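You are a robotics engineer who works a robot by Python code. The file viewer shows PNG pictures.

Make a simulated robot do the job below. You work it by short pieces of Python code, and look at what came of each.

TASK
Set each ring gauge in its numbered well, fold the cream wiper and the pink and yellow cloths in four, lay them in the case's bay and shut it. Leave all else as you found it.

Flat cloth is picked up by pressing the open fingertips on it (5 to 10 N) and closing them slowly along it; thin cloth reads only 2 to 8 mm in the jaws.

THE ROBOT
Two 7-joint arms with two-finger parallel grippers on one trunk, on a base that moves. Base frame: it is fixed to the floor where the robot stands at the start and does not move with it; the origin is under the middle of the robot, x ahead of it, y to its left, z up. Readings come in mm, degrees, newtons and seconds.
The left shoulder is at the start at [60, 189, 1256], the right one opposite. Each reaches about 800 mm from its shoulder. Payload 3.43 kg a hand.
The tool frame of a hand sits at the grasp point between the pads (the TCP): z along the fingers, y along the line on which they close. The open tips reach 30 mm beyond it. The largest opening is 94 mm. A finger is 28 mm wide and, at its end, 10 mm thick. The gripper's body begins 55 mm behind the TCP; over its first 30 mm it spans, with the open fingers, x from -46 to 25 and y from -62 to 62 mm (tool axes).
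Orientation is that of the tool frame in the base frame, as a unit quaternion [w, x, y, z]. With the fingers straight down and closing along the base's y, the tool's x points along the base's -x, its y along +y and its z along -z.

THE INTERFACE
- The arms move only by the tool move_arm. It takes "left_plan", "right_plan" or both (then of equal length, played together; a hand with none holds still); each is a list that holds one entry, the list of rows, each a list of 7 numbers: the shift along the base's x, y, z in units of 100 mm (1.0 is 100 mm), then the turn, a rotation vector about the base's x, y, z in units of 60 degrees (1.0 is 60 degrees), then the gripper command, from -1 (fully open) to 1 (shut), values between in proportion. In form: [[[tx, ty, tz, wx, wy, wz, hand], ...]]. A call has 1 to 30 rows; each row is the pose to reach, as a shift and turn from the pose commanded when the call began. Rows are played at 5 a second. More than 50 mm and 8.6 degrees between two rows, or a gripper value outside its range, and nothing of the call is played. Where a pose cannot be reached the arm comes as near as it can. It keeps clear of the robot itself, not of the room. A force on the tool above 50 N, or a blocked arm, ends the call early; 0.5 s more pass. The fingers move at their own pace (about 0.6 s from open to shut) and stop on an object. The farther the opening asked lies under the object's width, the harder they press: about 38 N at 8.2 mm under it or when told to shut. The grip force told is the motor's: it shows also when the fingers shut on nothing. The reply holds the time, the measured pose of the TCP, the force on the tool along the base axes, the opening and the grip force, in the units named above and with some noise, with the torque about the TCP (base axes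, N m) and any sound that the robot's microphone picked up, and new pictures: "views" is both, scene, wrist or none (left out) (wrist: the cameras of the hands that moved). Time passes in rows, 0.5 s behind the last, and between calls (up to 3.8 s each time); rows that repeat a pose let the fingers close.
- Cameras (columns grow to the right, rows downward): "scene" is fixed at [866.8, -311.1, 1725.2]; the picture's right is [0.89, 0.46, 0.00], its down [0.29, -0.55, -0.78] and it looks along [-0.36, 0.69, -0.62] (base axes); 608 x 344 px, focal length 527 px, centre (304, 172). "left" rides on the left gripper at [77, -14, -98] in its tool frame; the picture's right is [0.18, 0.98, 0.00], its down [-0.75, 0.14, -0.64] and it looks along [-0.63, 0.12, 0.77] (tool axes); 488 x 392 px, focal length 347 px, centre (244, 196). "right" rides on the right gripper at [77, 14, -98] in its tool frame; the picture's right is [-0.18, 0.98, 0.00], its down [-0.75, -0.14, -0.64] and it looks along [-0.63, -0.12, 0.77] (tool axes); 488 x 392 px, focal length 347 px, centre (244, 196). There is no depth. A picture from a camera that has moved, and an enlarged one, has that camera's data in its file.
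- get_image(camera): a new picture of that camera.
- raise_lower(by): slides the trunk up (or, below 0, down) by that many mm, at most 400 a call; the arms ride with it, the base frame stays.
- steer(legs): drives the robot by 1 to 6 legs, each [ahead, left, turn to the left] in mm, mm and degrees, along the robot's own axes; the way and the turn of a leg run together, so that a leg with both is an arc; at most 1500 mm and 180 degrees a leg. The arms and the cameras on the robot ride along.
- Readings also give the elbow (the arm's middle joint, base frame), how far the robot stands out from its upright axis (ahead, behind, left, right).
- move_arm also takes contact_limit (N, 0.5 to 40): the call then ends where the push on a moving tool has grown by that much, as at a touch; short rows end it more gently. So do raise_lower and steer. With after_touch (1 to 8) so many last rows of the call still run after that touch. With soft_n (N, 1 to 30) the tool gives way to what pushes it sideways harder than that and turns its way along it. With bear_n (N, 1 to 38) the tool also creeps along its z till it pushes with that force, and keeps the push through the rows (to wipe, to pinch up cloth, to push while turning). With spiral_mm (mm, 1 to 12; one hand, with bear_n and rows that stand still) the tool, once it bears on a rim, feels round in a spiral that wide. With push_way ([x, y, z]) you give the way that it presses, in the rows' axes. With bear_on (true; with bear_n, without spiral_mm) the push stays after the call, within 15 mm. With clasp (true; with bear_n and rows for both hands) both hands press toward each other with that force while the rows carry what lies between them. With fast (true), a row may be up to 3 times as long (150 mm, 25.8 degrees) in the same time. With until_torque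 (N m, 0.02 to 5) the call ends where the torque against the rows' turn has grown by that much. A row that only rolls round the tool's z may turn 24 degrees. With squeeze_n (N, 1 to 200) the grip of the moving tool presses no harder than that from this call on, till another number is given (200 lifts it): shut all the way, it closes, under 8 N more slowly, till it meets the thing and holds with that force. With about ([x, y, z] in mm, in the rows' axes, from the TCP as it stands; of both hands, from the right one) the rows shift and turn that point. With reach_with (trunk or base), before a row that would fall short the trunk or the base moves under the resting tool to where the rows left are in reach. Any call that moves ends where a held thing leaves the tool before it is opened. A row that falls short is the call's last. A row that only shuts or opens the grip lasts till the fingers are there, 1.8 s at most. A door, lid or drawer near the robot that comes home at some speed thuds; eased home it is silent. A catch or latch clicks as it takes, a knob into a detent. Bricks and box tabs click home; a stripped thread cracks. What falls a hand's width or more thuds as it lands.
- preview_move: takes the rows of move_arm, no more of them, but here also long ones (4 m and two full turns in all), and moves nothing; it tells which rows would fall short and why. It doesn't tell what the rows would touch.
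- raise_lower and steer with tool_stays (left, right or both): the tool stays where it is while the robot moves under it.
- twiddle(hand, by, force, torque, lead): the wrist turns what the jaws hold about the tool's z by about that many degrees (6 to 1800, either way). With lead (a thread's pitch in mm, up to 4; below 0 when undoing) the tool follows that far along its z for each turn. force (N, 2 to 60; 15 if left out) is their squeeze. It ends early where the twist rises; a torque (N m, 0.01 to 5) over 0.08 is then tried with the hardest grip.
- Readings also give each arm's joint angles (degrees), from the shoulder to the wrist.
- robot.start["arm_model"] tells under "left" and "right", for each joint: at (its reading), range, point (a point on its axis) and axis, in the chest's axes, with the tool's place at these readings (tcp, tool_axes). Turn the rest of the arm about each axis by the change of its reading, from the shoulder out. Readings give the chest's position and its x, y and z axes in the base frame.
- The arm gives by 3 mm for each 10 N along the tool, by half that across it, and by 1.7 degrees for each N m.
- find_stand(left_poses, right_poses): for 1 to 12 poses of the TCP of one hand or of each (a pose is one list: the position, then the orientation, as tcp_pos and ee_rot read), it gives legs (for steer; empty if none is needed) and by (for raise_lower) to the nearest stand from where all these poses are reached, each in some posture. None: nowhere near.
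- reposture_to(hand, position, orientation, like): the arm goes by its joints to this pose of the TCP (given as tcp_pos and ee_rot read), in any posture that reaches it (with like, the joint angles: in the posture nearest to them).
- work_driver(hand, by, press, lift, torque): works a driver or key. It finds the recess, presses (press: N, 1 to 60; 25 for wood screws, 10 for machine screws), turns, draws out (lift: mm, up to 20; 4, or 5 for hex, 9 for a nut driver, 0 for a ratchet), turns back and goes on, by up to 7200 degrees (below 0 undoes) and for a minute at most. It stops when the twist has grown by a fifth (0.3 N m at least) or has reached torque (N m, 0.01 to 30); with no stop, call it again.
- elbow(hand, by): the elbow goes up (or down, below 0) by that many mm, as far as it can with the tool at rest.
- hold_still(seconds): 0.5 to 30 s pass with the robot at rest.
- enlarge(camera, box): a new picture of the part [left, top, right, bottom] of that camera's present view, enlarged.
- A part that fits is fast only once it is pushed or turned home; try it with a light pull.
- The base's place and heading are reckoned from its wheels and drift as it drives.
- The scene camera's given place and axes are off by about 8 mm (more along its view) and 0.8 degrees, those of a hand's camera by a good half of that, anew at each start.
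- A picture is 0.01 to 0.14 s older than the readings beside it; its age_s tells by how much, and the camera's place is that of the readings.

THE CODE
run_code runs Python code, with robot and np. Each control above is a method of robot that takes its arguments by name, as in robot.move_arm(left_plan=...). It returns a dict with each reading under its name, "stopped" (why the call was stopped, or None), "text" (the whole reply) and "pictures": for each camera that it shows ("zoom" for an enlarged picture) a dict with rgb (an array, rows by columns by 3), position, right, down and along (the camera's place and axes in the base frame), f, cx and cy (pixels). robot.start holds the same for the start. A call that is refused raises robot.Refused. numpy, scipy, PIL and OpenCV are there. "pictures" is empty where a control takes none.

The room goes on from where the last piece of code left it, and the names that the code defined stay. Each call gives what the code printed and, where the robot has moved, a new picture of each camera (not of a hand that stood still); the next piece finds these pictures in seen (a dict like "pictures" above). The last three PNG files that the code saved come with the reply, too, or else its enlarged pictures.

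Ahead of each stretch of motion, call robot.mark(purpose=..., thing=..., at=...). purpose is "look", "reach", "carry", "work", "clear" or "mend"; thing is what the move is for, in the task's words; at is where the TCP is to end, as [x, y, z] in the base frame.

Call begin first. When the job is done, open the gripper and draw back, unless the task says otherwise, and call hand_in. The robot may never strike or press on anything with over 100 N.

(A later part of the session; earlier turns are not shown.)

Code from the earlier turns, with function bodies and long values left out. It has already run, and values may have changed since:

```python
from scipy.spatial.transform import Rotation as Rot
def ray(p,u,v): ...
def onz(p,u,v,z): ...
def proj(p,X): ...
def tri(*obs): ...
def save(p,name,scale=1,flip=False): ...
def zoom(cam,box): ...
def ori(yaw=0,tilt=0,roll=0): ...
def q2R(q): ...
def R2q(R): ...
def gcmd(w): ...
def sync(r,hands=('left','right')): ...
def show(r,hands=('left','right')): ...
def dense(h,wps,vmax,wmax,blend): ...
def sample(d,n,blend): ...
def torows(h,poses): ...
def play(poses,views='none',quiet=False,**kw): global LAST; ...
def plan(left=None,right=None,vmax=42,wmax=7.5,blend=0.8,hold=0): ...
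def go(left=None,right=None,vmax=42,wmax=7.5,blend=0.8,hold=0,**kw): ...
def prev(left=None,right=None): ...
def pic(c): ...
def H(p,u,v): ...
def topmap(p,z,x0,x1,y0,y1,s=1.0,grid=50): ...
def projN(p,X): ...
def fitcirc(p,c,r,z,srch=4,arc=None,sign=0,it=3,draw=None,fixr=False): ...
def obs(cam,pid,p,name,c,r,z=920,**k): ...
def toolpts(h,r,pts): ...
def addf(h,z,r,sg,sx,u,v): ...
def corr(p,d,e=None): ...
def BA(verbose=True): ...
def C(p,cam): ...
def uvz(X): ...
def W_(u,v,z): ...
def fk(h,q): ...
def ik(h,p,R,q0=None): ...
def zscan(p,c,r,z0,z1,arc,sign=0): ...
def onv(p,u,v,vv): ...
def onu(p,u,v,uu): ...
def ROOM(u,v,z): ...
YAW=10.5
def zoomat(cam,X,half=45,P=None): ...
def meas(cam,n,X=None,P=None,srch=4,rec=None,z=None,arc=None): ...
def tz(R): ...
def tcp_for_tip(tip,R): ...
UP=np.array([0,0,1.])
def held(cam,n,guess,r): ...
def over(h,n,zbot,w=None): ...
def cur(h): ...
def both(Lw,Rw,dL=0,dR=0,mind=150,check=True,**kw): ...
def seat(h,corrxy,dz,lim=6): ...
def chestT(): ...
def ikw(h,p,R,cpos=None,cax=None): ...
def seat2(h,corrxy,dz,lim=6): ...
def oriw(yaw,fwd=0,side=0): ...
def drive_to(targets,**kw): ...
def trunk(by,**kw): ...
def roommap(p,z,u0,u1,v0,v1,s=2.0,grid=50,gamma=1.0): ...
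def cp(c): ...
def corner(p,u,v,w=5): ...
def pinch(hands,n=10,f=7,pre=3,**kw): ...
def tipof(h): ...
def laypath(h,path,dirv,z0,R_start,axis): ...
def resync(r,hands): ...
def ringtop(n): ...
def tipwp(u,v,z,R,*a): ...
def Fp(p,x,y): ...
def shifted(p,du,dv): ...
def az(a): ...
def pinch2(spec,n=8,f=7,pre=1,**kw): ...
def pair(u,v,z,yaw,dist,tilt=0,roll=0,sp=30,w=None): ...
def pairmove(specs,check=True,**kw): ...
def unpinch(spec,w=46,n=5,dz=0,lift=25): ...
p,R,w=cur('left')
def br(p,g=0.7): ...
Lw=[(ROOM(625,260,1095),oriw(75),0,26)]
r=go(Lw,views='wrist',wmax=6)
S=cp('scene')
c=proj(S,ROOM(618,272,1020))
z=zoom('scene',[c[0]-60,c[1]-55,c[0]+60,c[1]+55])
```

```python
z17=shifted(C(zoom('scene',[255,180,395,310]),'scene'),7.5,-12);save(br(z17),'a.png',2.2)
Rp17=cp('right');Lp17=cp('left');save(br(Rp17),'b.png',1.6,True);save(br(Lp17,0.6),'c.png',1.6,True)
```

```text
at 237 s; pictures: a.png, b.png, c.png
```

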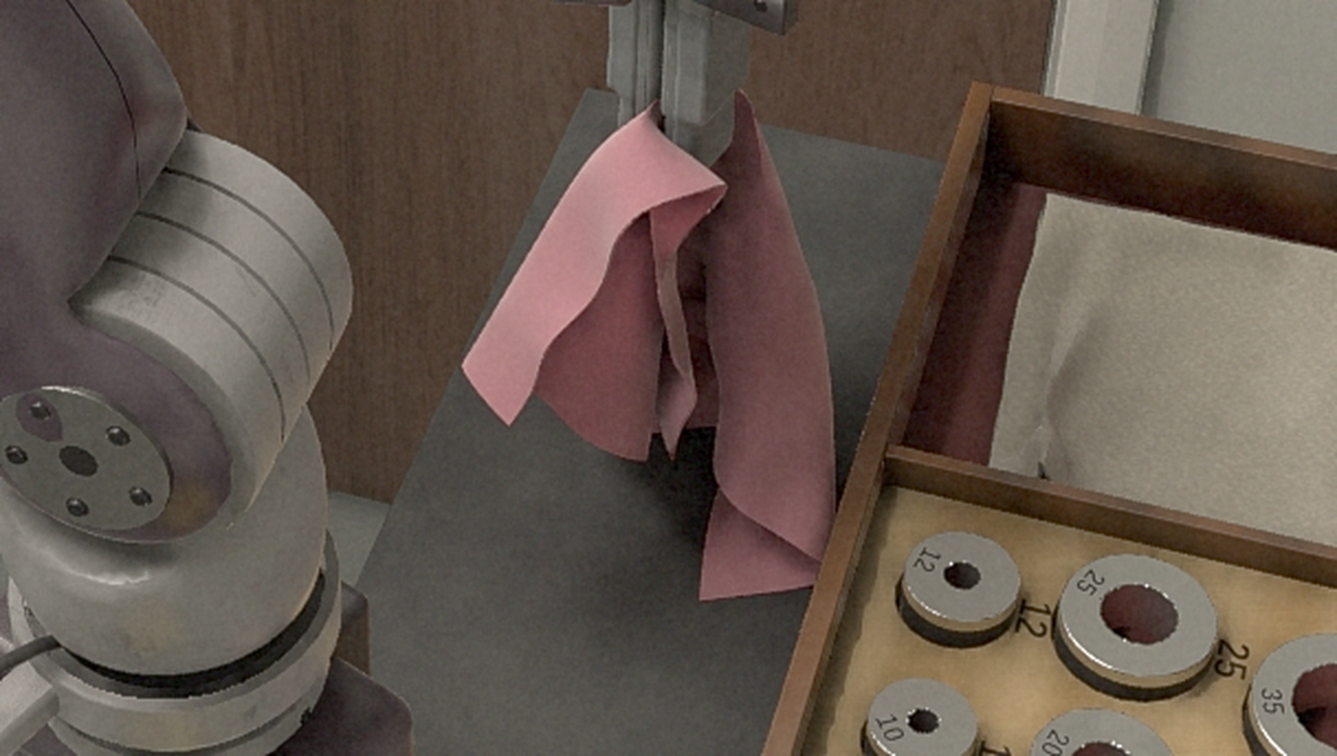

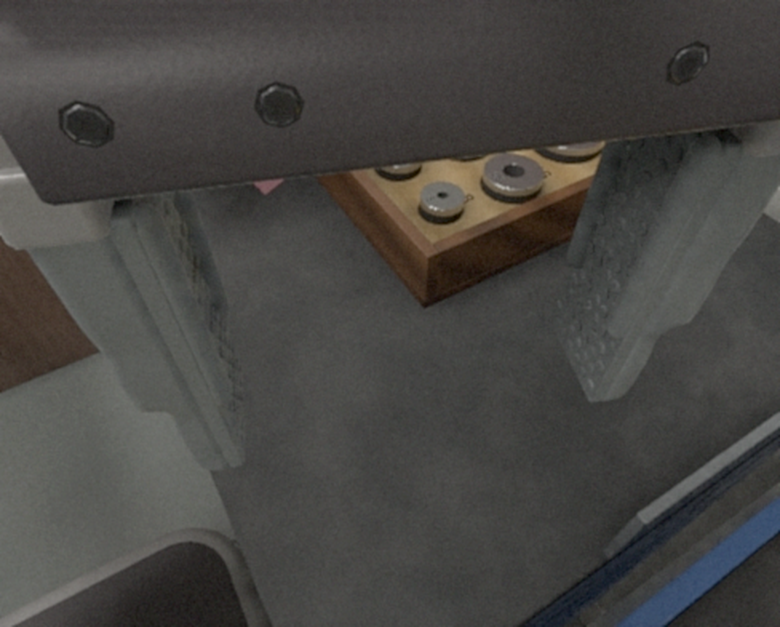

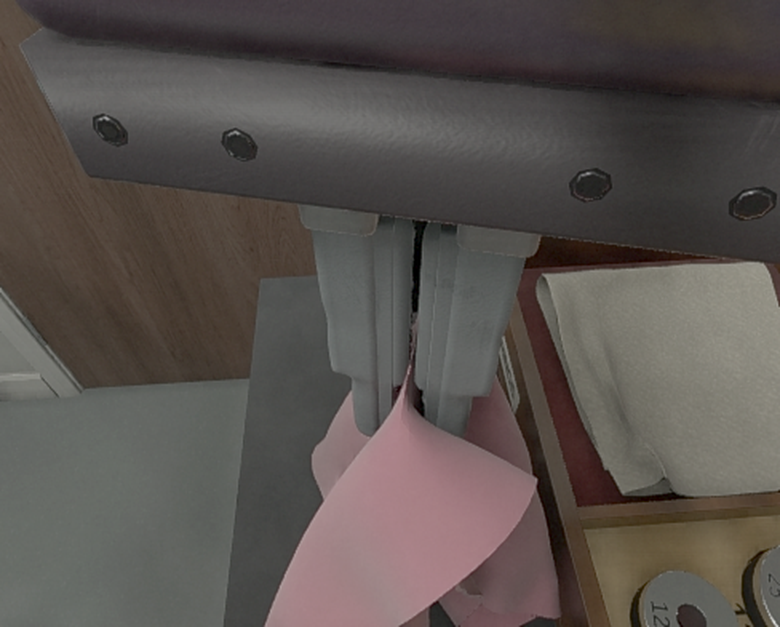

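```python
robot.mark(purpose='mend',thing='pink cloth',at=ROOM(600,200,1170).tolist())
Lw=[tipwp(612,250,1125,oriw(50,8),26),tipwp(605,225,1140,oriw(-10,14),26),tipwp(600,200,1145,oriw(-70,15),26)];prev(Lw)
r=go(Lw,views='wrist',wmax=7)
z18=shifted(C(zoom('scene',[235,180,395,330]),'scene'),7.5,-12);save(br(z18),'a.png',2.2)
Rp18=cp('right');Lp18=cp('left')
```

```text
every row is in reach
t 241.6 stopped: None
  left [545.9, 304.6, 1174.6] [0.099, 0.49, 0.862, 0.085] F [0.1, 0.1, -0.2] w 6.2 g 27.1 J [-25.0, -9.1, 15.2, 128.0, -12.4, 33.1, -33.4] E [283.0, 355.1, 1536.0]
  > left joints allow a turn about the tool's z of: [140.0, -200.0]
at 242 s; pictures: scene, left, a.png
```

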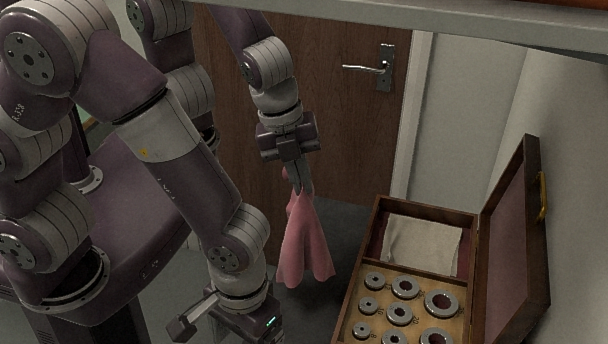

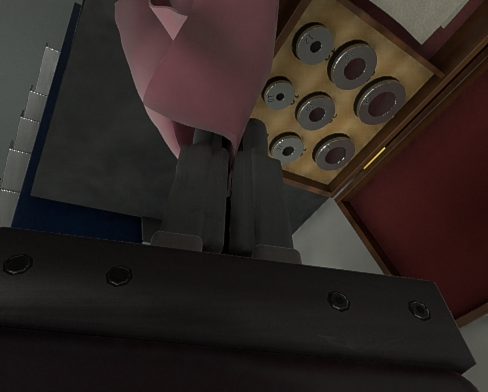

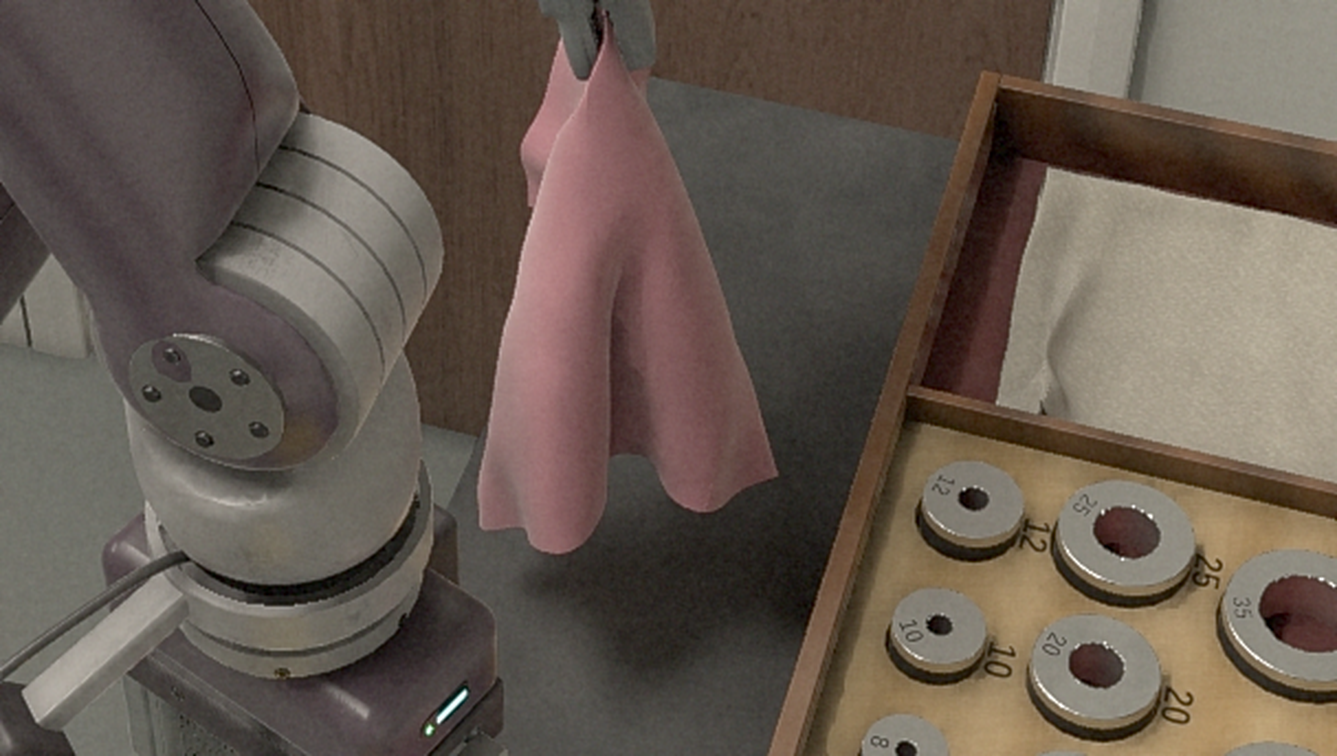

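```python
def lean(yaw,azi,ang):  # fingers point toward room azimuth azi by ang
    return Rot.from_rotvec(-az(azi+90)*np.radians(ang))*ori(YAW+yaw,0)
robot.mark(purpose='mend',thing='pink cloth',at=ROOM(655,175,960).tolist())
Lw=[tipwp(620,60,1150,lean(-92,-35,20),36),tipwp(624,-8,1140,lean(-100,-45,22),28),tipwp(627,10,1116,lean(-100,-45,19),20),tipwp(636,62,1060,lean(-100,-40,12),22),tipwp(646,120,1000,lean(-100,-30,5),22),tipwp(652,155,960,lean(-100,0,0),20)]
r=both(Lw,[(ROOM(590,-235,1120),oriw(75,4),90)],views='wrist',mind=190)
Rp19=cp('right');Lp19=cp('left');save(br(Rp19),'b.png',1.6,True);save(br(Lp19,0.6),'c.png',1.6,True)
```

```text
gap [275, 275, 275, 276, 277, 262, 244, 248, 262, 276, 291, 306, 321, 336, 351, 365, 378, 390, 394]
t 247.5 stopped: None
  left [613.1, 270.7, 989.9] [-0.002, 0.704, 0.71, 0.002] F [0.1, -0.1, 0.0] w 6.2 g 27.1 J [-23.6, 31.5, 20.7, 105.3, -1.0, 22.5, -73.9] E [479.9, 303.9, 1432.1]
  right [622.8, -123.7, 1119.4] [0.027, -0.677, 0.735, -0.019] F [0.1, 0.0, 0.1] w 90.9 g 0.0 J [30.4, 4.8, 21.5, 114.4, 3.1, 36.0, -109.2] E [422.9, -53.0, 1513.0]
  > left joints allow a turn about the tool's z of: [90.0, -240.0]
  > right joints allow a turn about the tool's z of: [280.0, -60.0]
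at 248 s; pictures: scene, right, left, b.png, c.png
```

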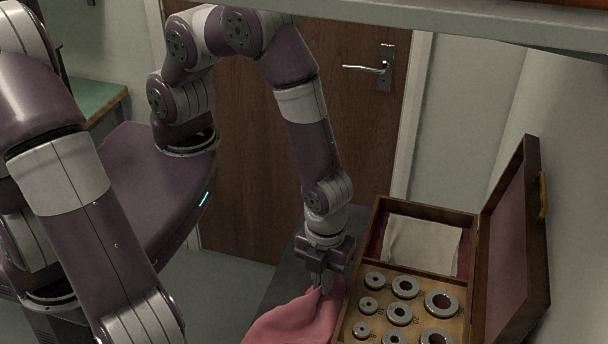

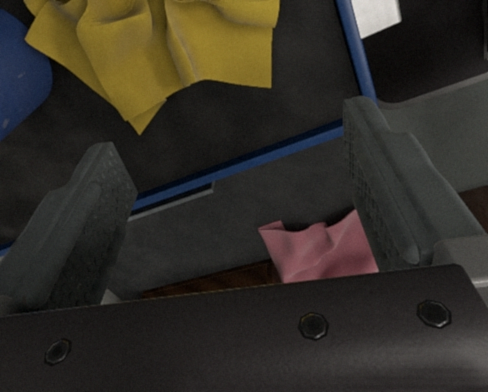

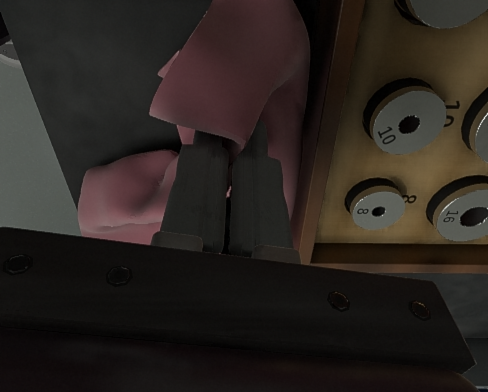

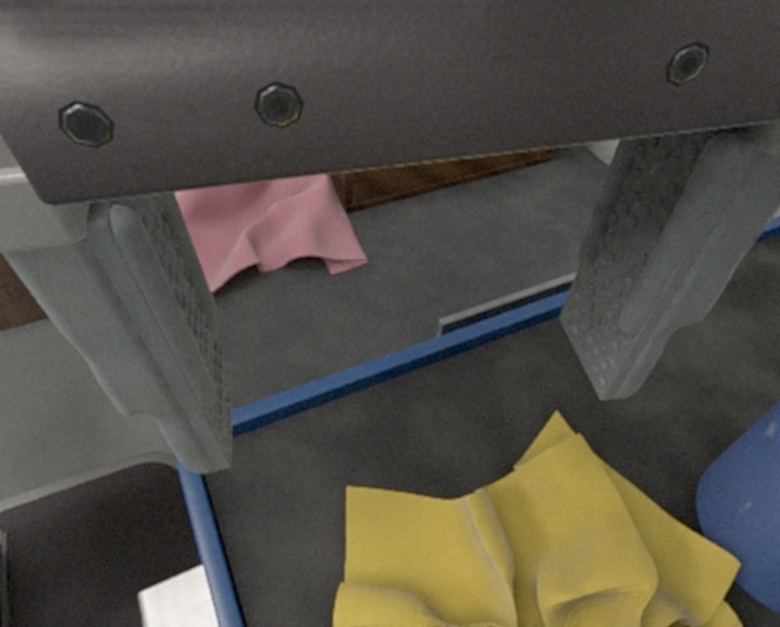

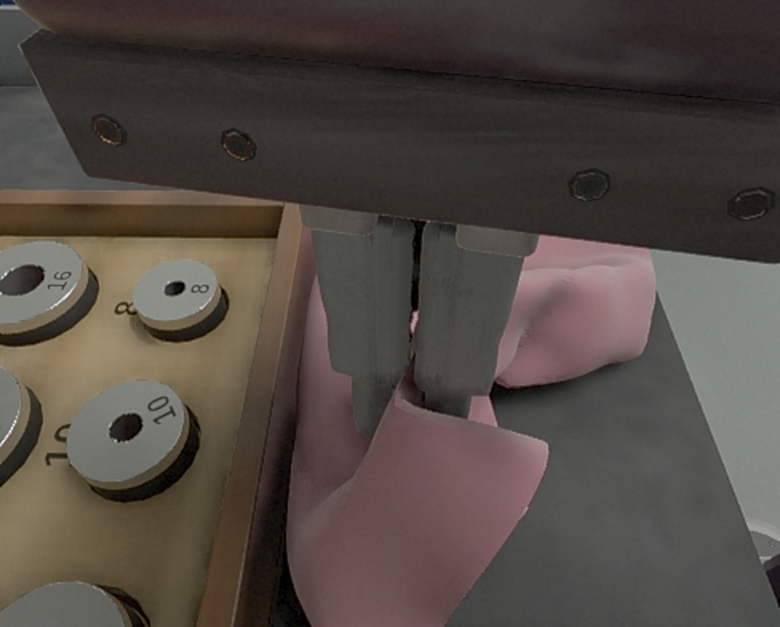

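```python
robot.mark(purpose='reach',thing='pink cloth',at=ROOM(615,-70,1060).tolist())
r=go(right=[(ROOM(605,-70,1060),oriw(95,0),94)],views='wrist')
Rp20=C(r['pictures']['right'],'right');save(br(Rp20),'b.png',2,True);save(roommap(Rp20,903,500,740,-90,170,3,grid=20,gamma=0.7),'a.png')
```

```text
t 249.3 stopped: None
  right [608.0, 41.3, 1060.1] [0.004, 0.795, -0.607, 0.002] F [0.1, -0.3, 0.6] w 93.7 g 0.1 J [-1.6, 8.0, 27.8, 117.7, -0.9, 26.5, -93.9] E [456.9, 15.0, 1493.1]
  > right joints allow a turn about the tool's z of: [260.0, -70.0]
at 249 s; pictures: scene, right, b.png, a.png
```

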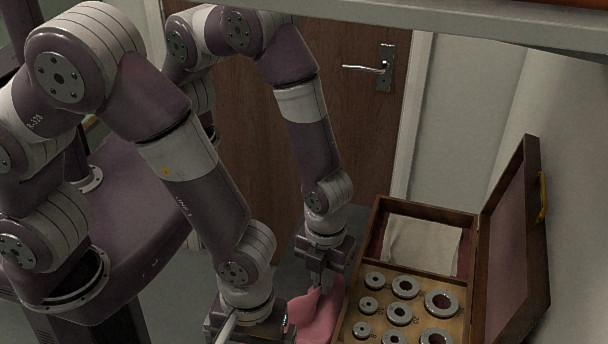

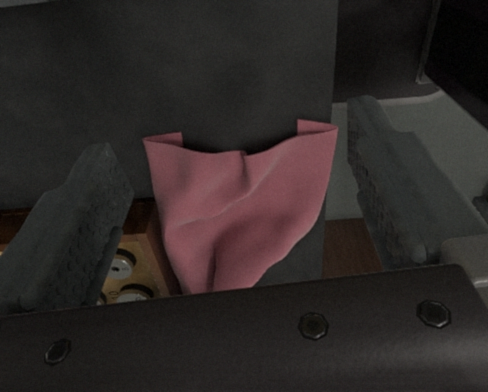

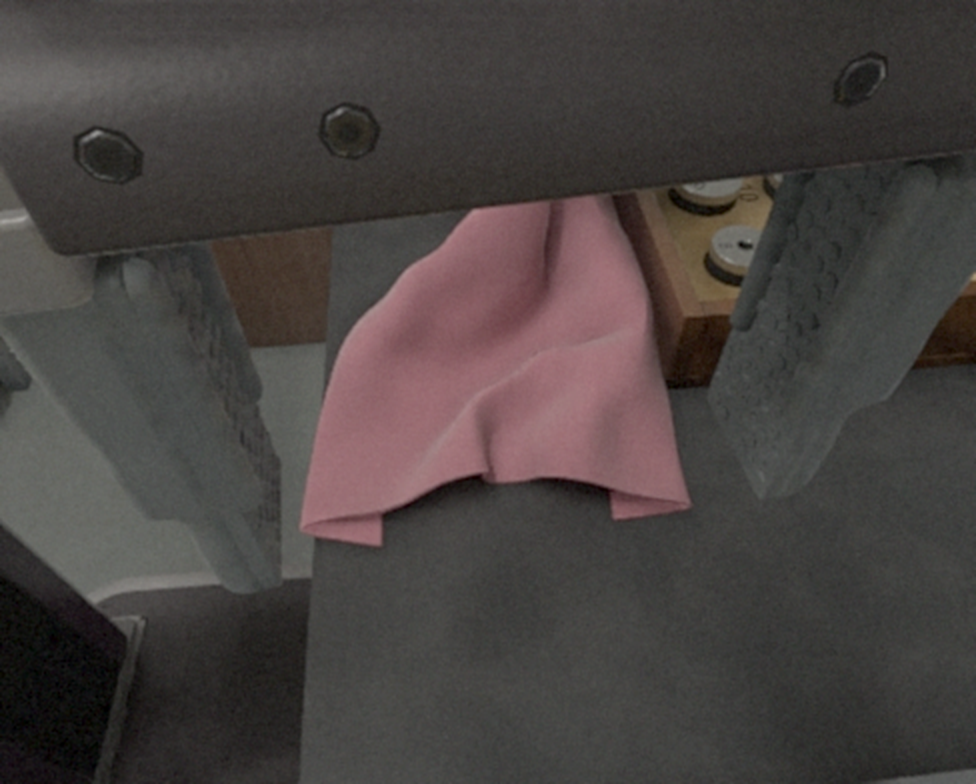

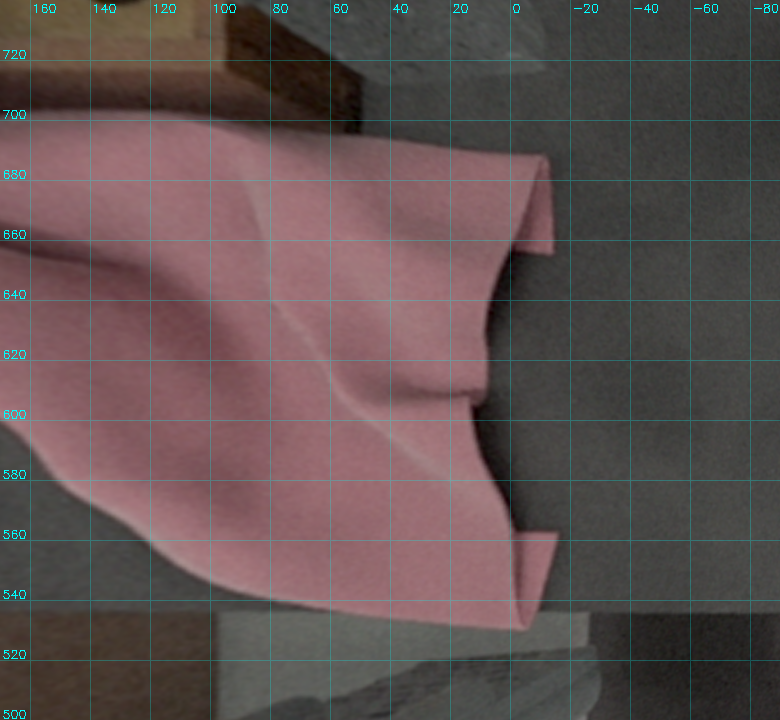

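```python
robot.mark(purpose='mend',thing='pink cloth',at=ROOM(657,110,990).tolist())
Lw=[tipwp(640,100,1040,lean(-100,-30,6),30),tipwp(630,50,1125,lean(-85,-38,16),30),tipwp(632,10,1152,lean(-10,-42,22),30),tipwp(648,-70,1150,lean(75,-48,26),28),tipwp(650,-82,1135,lean(85,-49,26),20),tipwp(650,-62,1112,lean(85,-48,22),20),tipwp(652,-5,1058,lean(85,-43,14),22),tipwp(655,60,1000,lean(85,-36,6),22),tipwp(657,105,962,lean(85,0,0),20)]
Lp=plan(left=Lw)['left'];print(len(Lp))
r=both(Lw,[(ROOM(570,-200,1110),oriw(85,2),94),(ROOM(560,-290,1130),oriw(75,4),94)],views='wrist',mind=190)
Rp19=cp('right');Lp19=cp('left');save(br(Rp19),'b.png',1.6,True);save(br(Lp19,0.6),'c.png',1.6,True)
```

```text
43
gap [235, 251, 268, 286, 305, 326, 344, 348, 344, 341, 337, 333, 330, 326, 323, 319, 315, 310, 304, 298, 292, 286, 279, 273, 267, 261, 255, 249, 243, 237, 239, 251, 266, 281, 296, 311, 327, 342, 358, 373, 388, 401, 406]
Traceback (most recent call last):
  File "code89", line 5, in <module>
    r=both(Lw,[(ROOM(570,-200,1110),oriw(85,2),94),(ROOM(560,-290,1130),oriw(75,4),94)],views='wrist',mind=190)
  File "code29", line 10, in both
    if 'every row is in reach' not in t: raise Exception(t)
                                         ^^^^^^^^^^^^^^^^^^
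Exception: left hand would fall short: row 30 (row 30: joint 6 at its end (1 is at the shoulder); short by 7.0 mm and 239.0 degrees; no clear posture reaches the last pose from here; it does with the base -100.0 mm ahead and 0.0 to the left; with reach_with the robot looks for a place from which the rows are in reach)
at 249 s; pictures: scene
```

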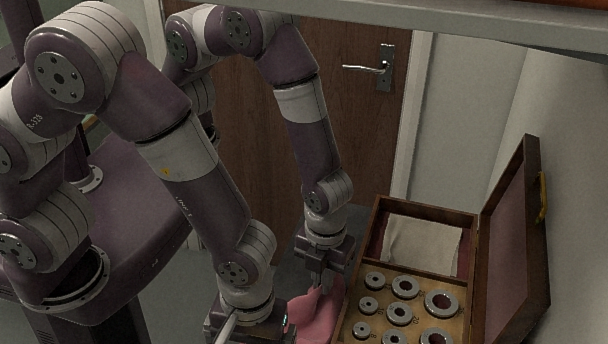

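```python
Lw=[tipwp(640,100,1040,lean(-100,-30,6),30),tipwp(630,50,1125,lean(-85,-38,17),30),tipwp(632,10,1150,lean(-20,-42,24),30),tipwp(648,-72,1146,lean(70,-48,30),28)]
r=both(Lw,[(ROOM(570,-200,1110),oriw(85,2),94),(ROOM(560,-290,1130),oriw(75,4),94)],views='wrist',mind=190)
Rp19=cp('right');Lp19=cp('left');save(br(Rp19),'b.png',1.6,True);save(br(Lp19,0.6),'c.png',1.6,True)
```

```text
gap [235, 251, 268, 285, 305, 325, 344, 348, 343, 339, 335, 331, 327, 323, 318, 314, 308, 302, 296, 290, 284, 278, 272, 266, 260, 255, 249, 243, 242]
t 259.6 stopped: None
  left [638.2, 56.0, 1172.1] [0.053, -0.623, 0.739, -0.253] F [-1.4, -0.1, -1.3] w 6.2 g 15.5 J [-48.0, 17.0, 12.8, 100.5, -1.3, 19.6, 120.4] E [378.9, 263.8, 1498.9]
  right [603.3, -183.5, 1129.9] [0.028, -0.678, 0.735, -0.018] F [0.0, -0.1, 0.1] w 93.7 g 0.0 J [41.5, 5.3, 20.6, 111.9, 3.9, 39.3, -120.9] E [413.9, -73.0, 1512.9]
  > left joints allow a turn about the tool's z of: [290.0, -50.0]
  > right joints allow a turn about the tool's z of: [290.0, -50.0]
at 260 s; pictures: scene, right, left, b.png, c.png
```

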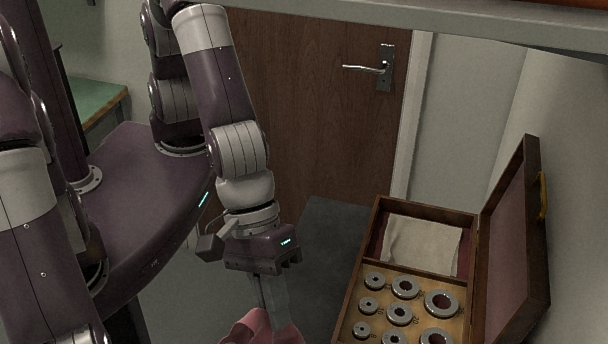

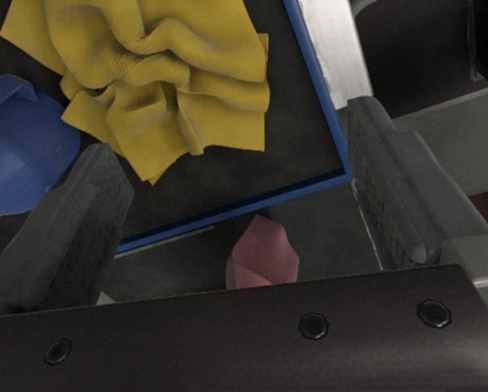

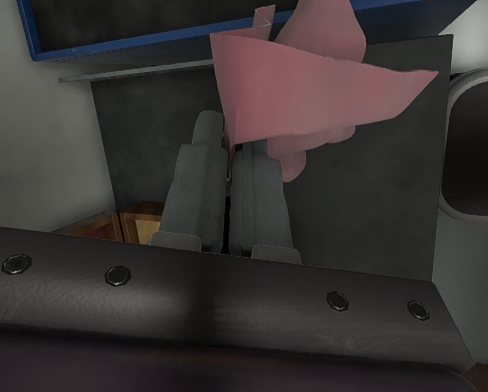

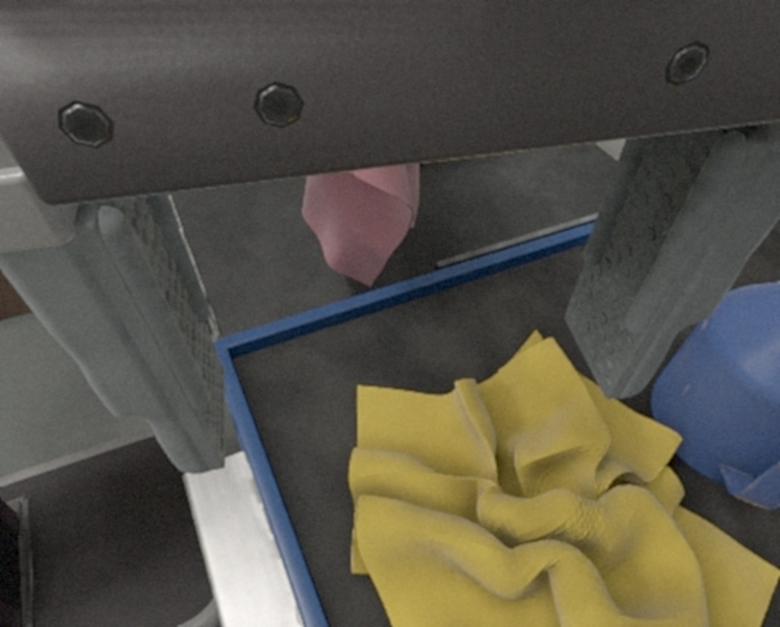

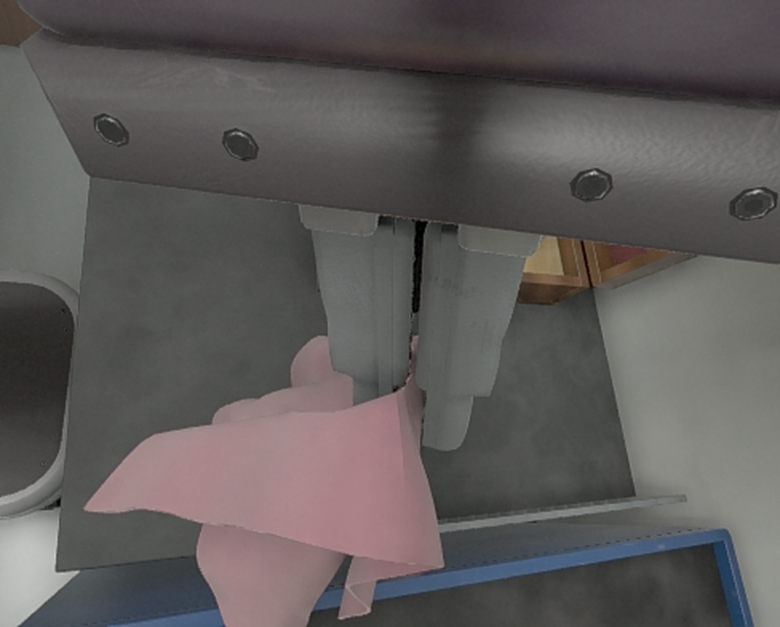

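```python
Lw=[tipwp(650,-55,1120,lean(78,-47,23),20),tipwp(652,5,1062,lean(85,-43,14),22),tipwp(655,70,1002,lean(85,-36,6),22),tipwp(655,120,962,lean(85,0,0),20)]
r=both(Lw,[(ROOM(610,-130,1075),oriw(95,0),94)],dR=8,views='wrist',mind=190)
Rp20=C(r['pictures']['right'],'right');save(br(Rp20),'b.png',2,True);save(roommap(Rp20,903,500,800,-130,170,2.6,grid=20,gamma=0.7),'a.png')
```

```text
gap [245, 255, 268, 282, 297, 312, 327, 342, 345, 326, 304, 281, 261, 254]
t 266.9 stopped: None
  left [621.9, 236.6, 991.9] [0.001, 0.741, -0.671, 0.001] F [1.4, -0.1, -1.1] w 6.2 g 16.1 J [-27.9, 32.6, 21.4, 100.3, 0.4, 25.5, 114.2] E [479.0, 286.1, 1426.0]
  right [623.3, -17.1, 1075.2] [0.004, 0.795, -0.607, 0.001] F [0.1, -0.1, 0.6] w 93.7 g 0.0 J [9.7, 7.7, 26.3, 115.5, -1.0, 30.6, -105.1] E [454.9, -11.8, 1497.1]
  > left joints allow a turn about the tool's z of: [280.0, -50.0]
  > right joints allow a turn about the tool's z of: [270.0, -60.0]
at 267 s; pictures: scene, right, left, b.png, a.png
```

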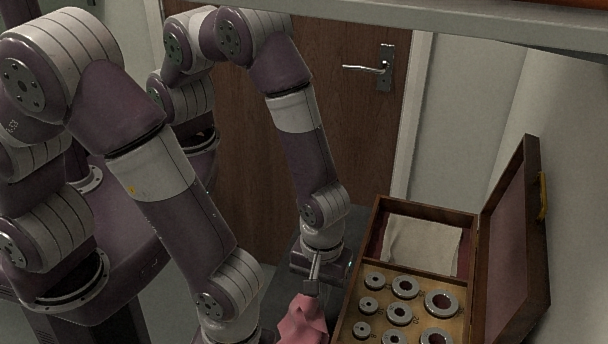

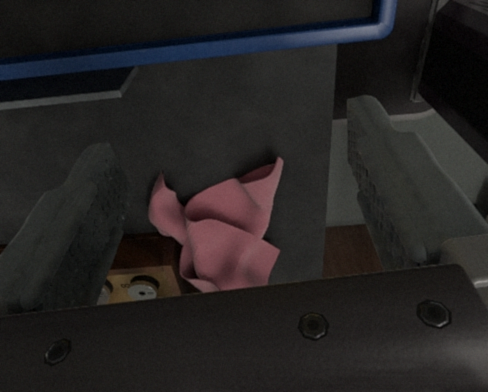

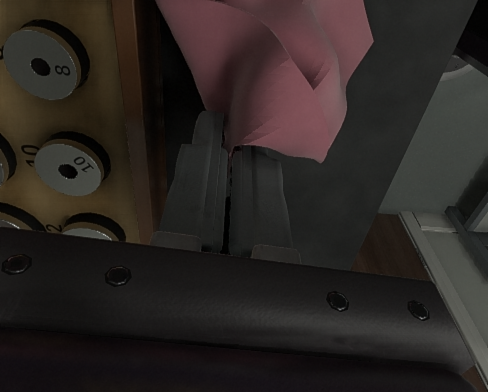

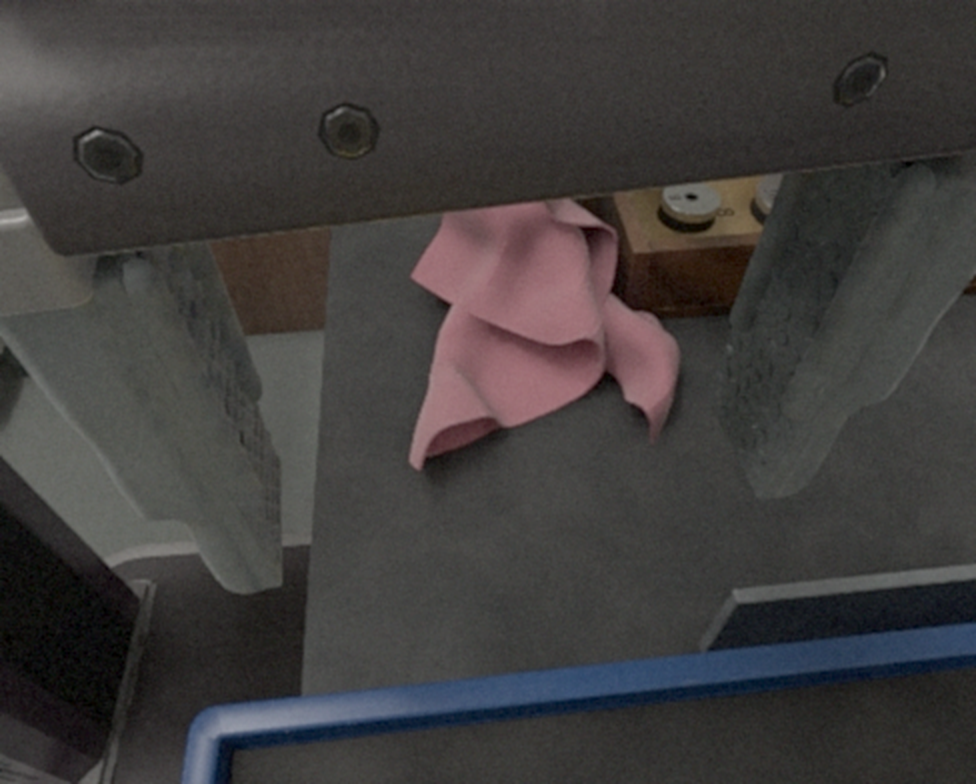

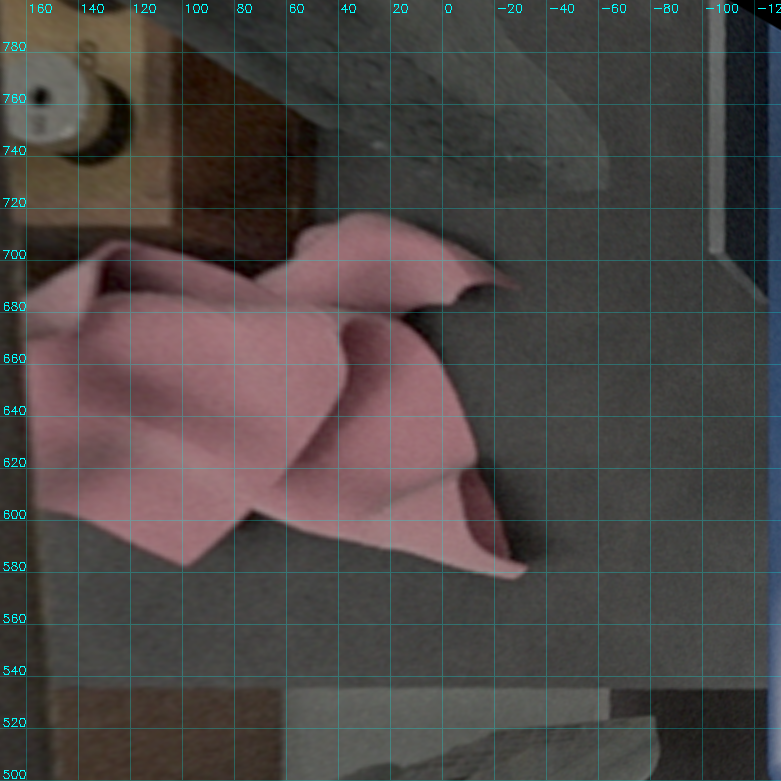

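```python
z21=zoomat('right',ROOM(690,5,912),45);save(br(z21),'a.png',2,True);z22=zoomat('right',ROOM(610,-5,912),50);save(br(z22),'b.png',2,True)
z23=shifted(C(zoom('scene',[255,270,355,344]),'scene'),7.5,-12);save(br(z23),'c.png',1.6)
```

```text
at 268 s; pictures: a.png, b.png, c.png
```

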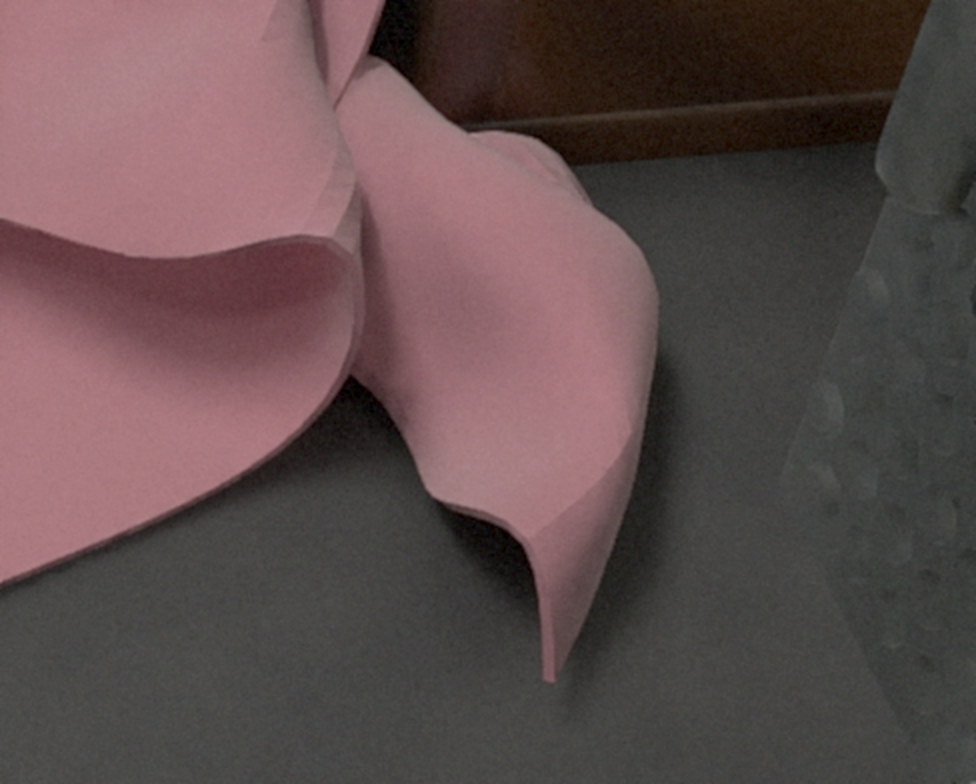

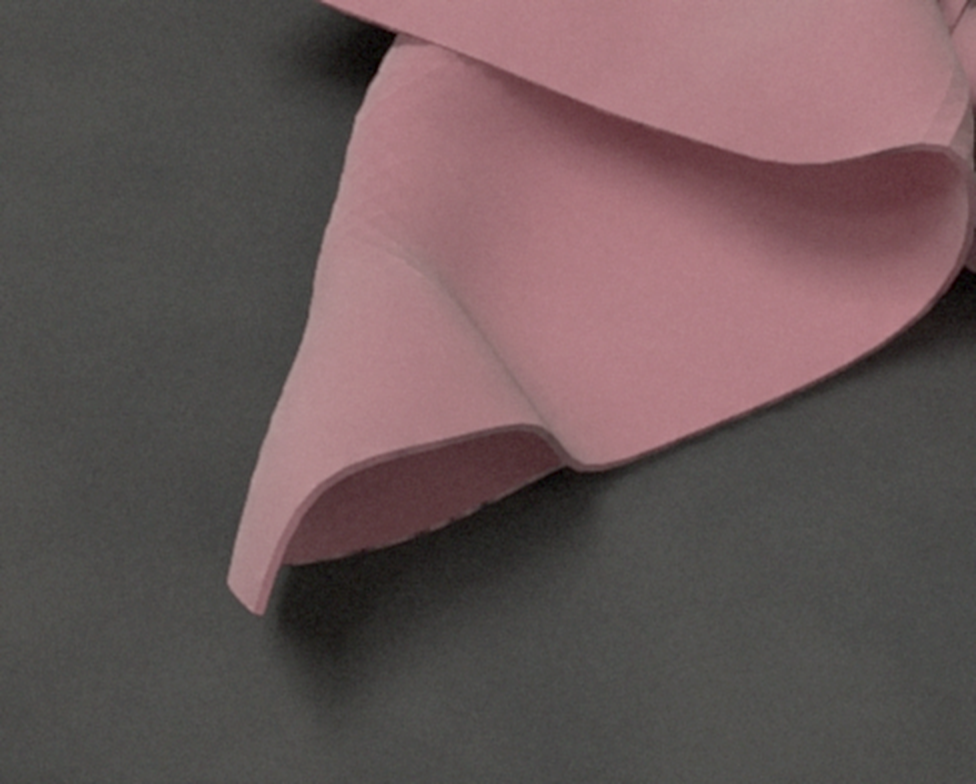

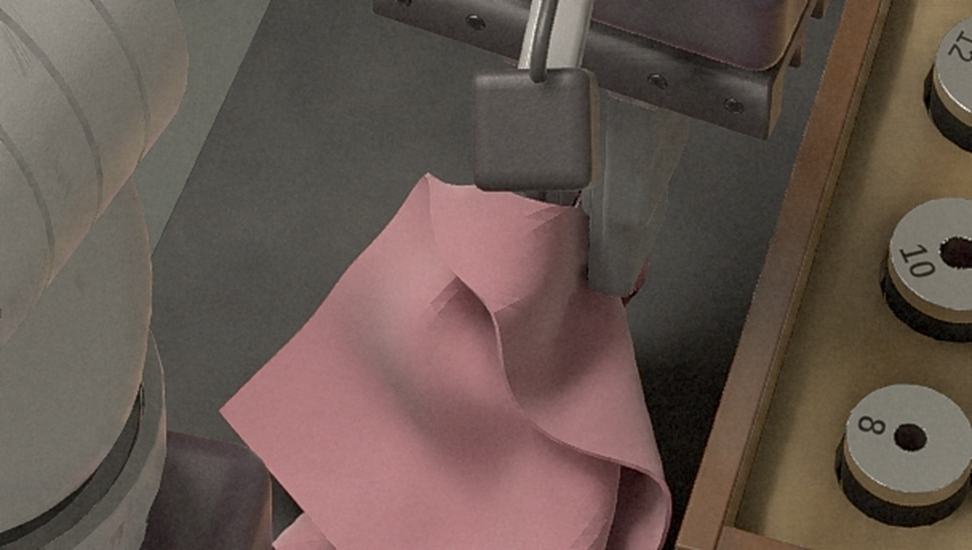

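```python
robot.mark(purpose='reach',thing='pink cloth',at=ROOM(688,-35,935).tolist())
Rw=[(ROOM(680,-75,1020),oriw(105,0),70)];prev(right=Rw)
r=go(right=Rw,views='wrist')
Rp24=C(r['pictures']['right'],'right');z24=zoomat('right',ROOM(690,0,912),45);save(br(z24),'a.png',2,True);z25=zoomat('right',ROOM(605,-10,912),50);save(br(z25),'b.png',2,True)
```

```text
every row is in reach
t 269.6 stopped: None
  right [682.3, 50.5, 1020.0] [0.005, 0.846, -0.534, 0.001] F [-0.3, 0.1, 0.3] w 75.9 g 0.3 J [-0.9, 24.0, 26.6, 100.6, -1.0, 29.0, -104.7] E [523.0, 25.1, 1446.0]
  > right joints allow a turn about the tool's z of: [270.0, -60.0]
at 270 s; pictures: scene, right, a.png, b.png
```

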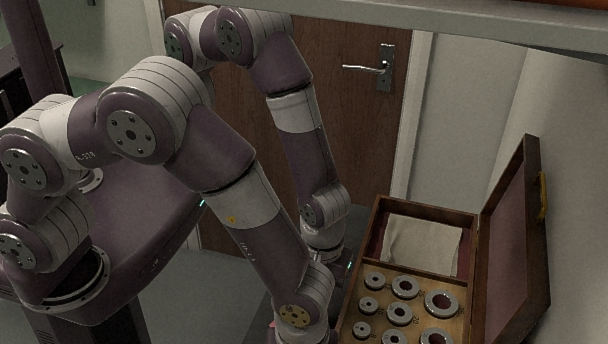

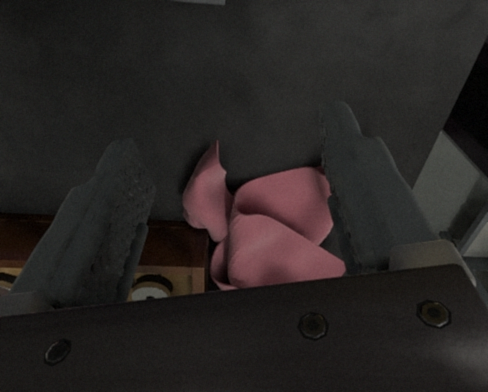

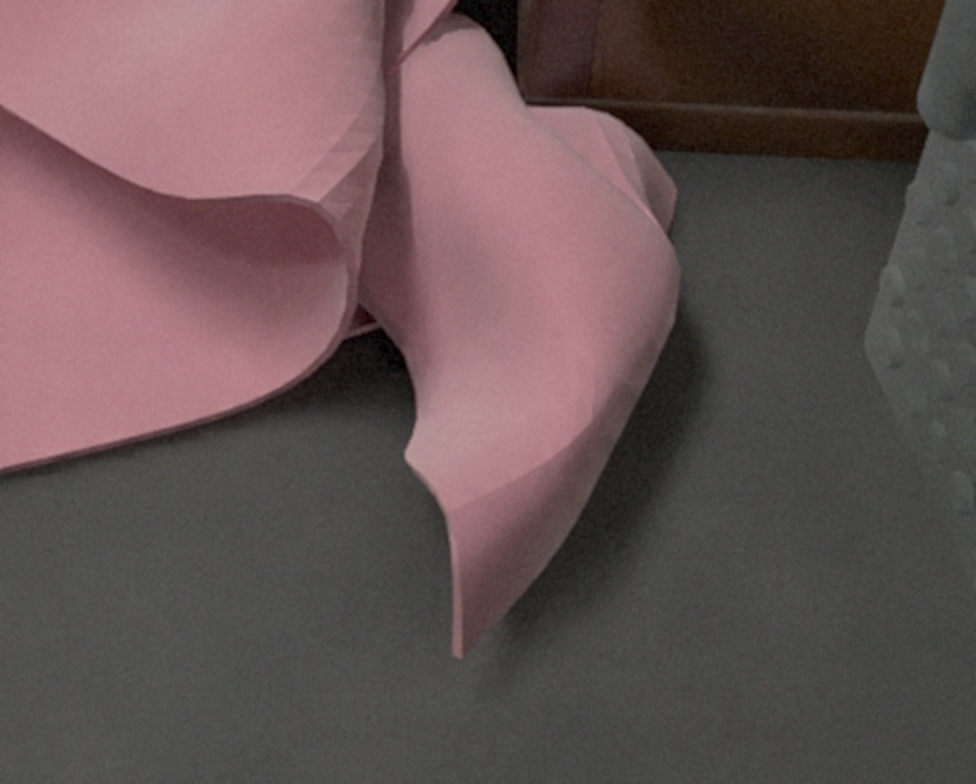

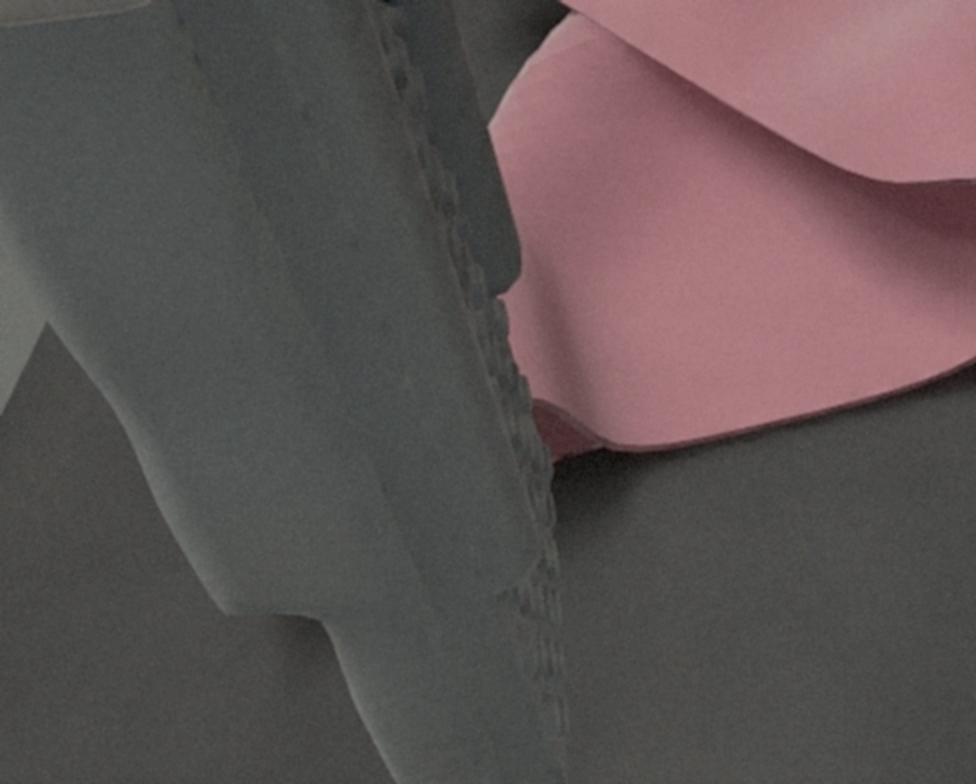

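```python
for n,o in dict(tip=[Fp(z21,550,681),Fp(z24,458,657)],k1=[Fp(z21,535,541),Fp(z24,449,513)],k2=[Fp(z21,428,492),Fp(z24,406,456)],k3=[Fp(z21,633,432),Fp(z24,588,428)],far=[Fp(z21,657,290),Fp(z24,678,268)],valley=[Fp(z22,585,467),Fp(z25,620,447)]).items():
    X,e=tri(*o);print(n,uvz(X),e)
X,e=tri((z23,220/1.6,410/1.6),Fp(Rp20,412,276));print('X3',uvz(X),e)
for z in(902,915,925): print(z,uvz(onz(*Fp(z22,262,612),z)),uvz(onz(*Fp(z22,228,582),z)),uvz(onz(*Fp(z22,285,563),z)),uvz(onz(*Fp(z24,560,545),z)))
```

```text
tip [687.3  -34.4  910.47] [0.0, 0.0]
k1 [685.49 -25.7  924.14] [0.2, 0.2]
k2 [680.73  -7.13 909.1 ] [0.5, 0.5]
k3 [699.92 -12.62 923.57] [0.5, 0.5]
far [711.37  14.52 917.35] [0.6, 0.6]
valley [621.56 -12.95 905.25] [0.2, 0.2]
X3 [582.92  60.75 938.14] [2.5, 2.5]
902 [579.45 -28.59 902.  ] [575.37 -23.63 902.  ] [582.59 -21.54 902.  ] [698.84 -13.95 902.  ]
915 [580.32 -37.35 915.  ] [576.45 -32.63 915.  ] [583.32 -30.65 915.  ] [697.67 -22.59 915.  ]
925 [581.   -44.09 925.  ] [577.28 -39.56 925.  ] [583.87 -37.65 925.  ] [696.78 -29.23 925.  ]
at 270 s; pictures: none, as the robot has not moved
```

```python
robot.mark(purpose='mend',thing='pink cloth',at=ROOM(610,250,1190).tolist())
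Lw=[tipwp(645,160,1050,lean(85,0,3),30),tipwp(620,250,1165,lean(80,0,14),30)]
VR=oriw(90,0,50)
Rw=[(ROOM(630,-60,1060),oriw(95,0,15),70),tipwp(570,30,1050,VR)[:2]+(70,)]
r=both(Lw,Rw,views='wrist',mind=190)
def scenezoom(X,half=110):
    S=shifted(cp('scene'),*DRIFT);c=proj(S,X);d=(X-S['position'])@S['along'];hh=half*S['f']/d;hw=hh*608/344
    x0=float(np.clip(c[0]-hw,0,608-2*hw));y0=float(np.clip(c[1]-hh,0,344-2*hh))
    return shifted(C(zoom('scene',[x0,y0,x0+2*hw,y0+2*hh]),'scene'),*DRIFT)
DRIFT=(7.5,-12)
Z1=scenezoom(ROOM(600,250,1060),120);Rq=cp('right');Lq=cp('left');save(br(Z1),'a.png',2);save(br(Rq),'b.png',2,True)
```

```text
gap [197, 202, 207, 211, 214, 219, 224, 230, 241, 246]
t 273.0 stopped: None
  left [556.9, 358.1, 1194.4] [-0.097, 0.704, -0.7, 0.07] F [-0.1, 0.0, -0.5] w 6.4 g 13.8 J [-11.7, -9.5, 14.1, 125.5, -4.7, 36.5, 96.5] E [279.1, 361.1, 1541.9]
  right [559.0, 110.3, 1069.2] [-0.268, 0.698, -0.58, -0.325] F [-0.3, -0.2, 0.1] w 70.0 g 0.1 J [15.8, 10.3, 41.5, 114.5, 62.6, 55.1, -163.9] E [490.1, -31.9, 1456.9]
  > left joints allow a turn about the tool's z of: [270.0, -70.0]
  > right joints allow a turn about the tool's z of: [340.0, -10.0]
at 273 s; pictures: scene, right, left, a.png, b.png
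```

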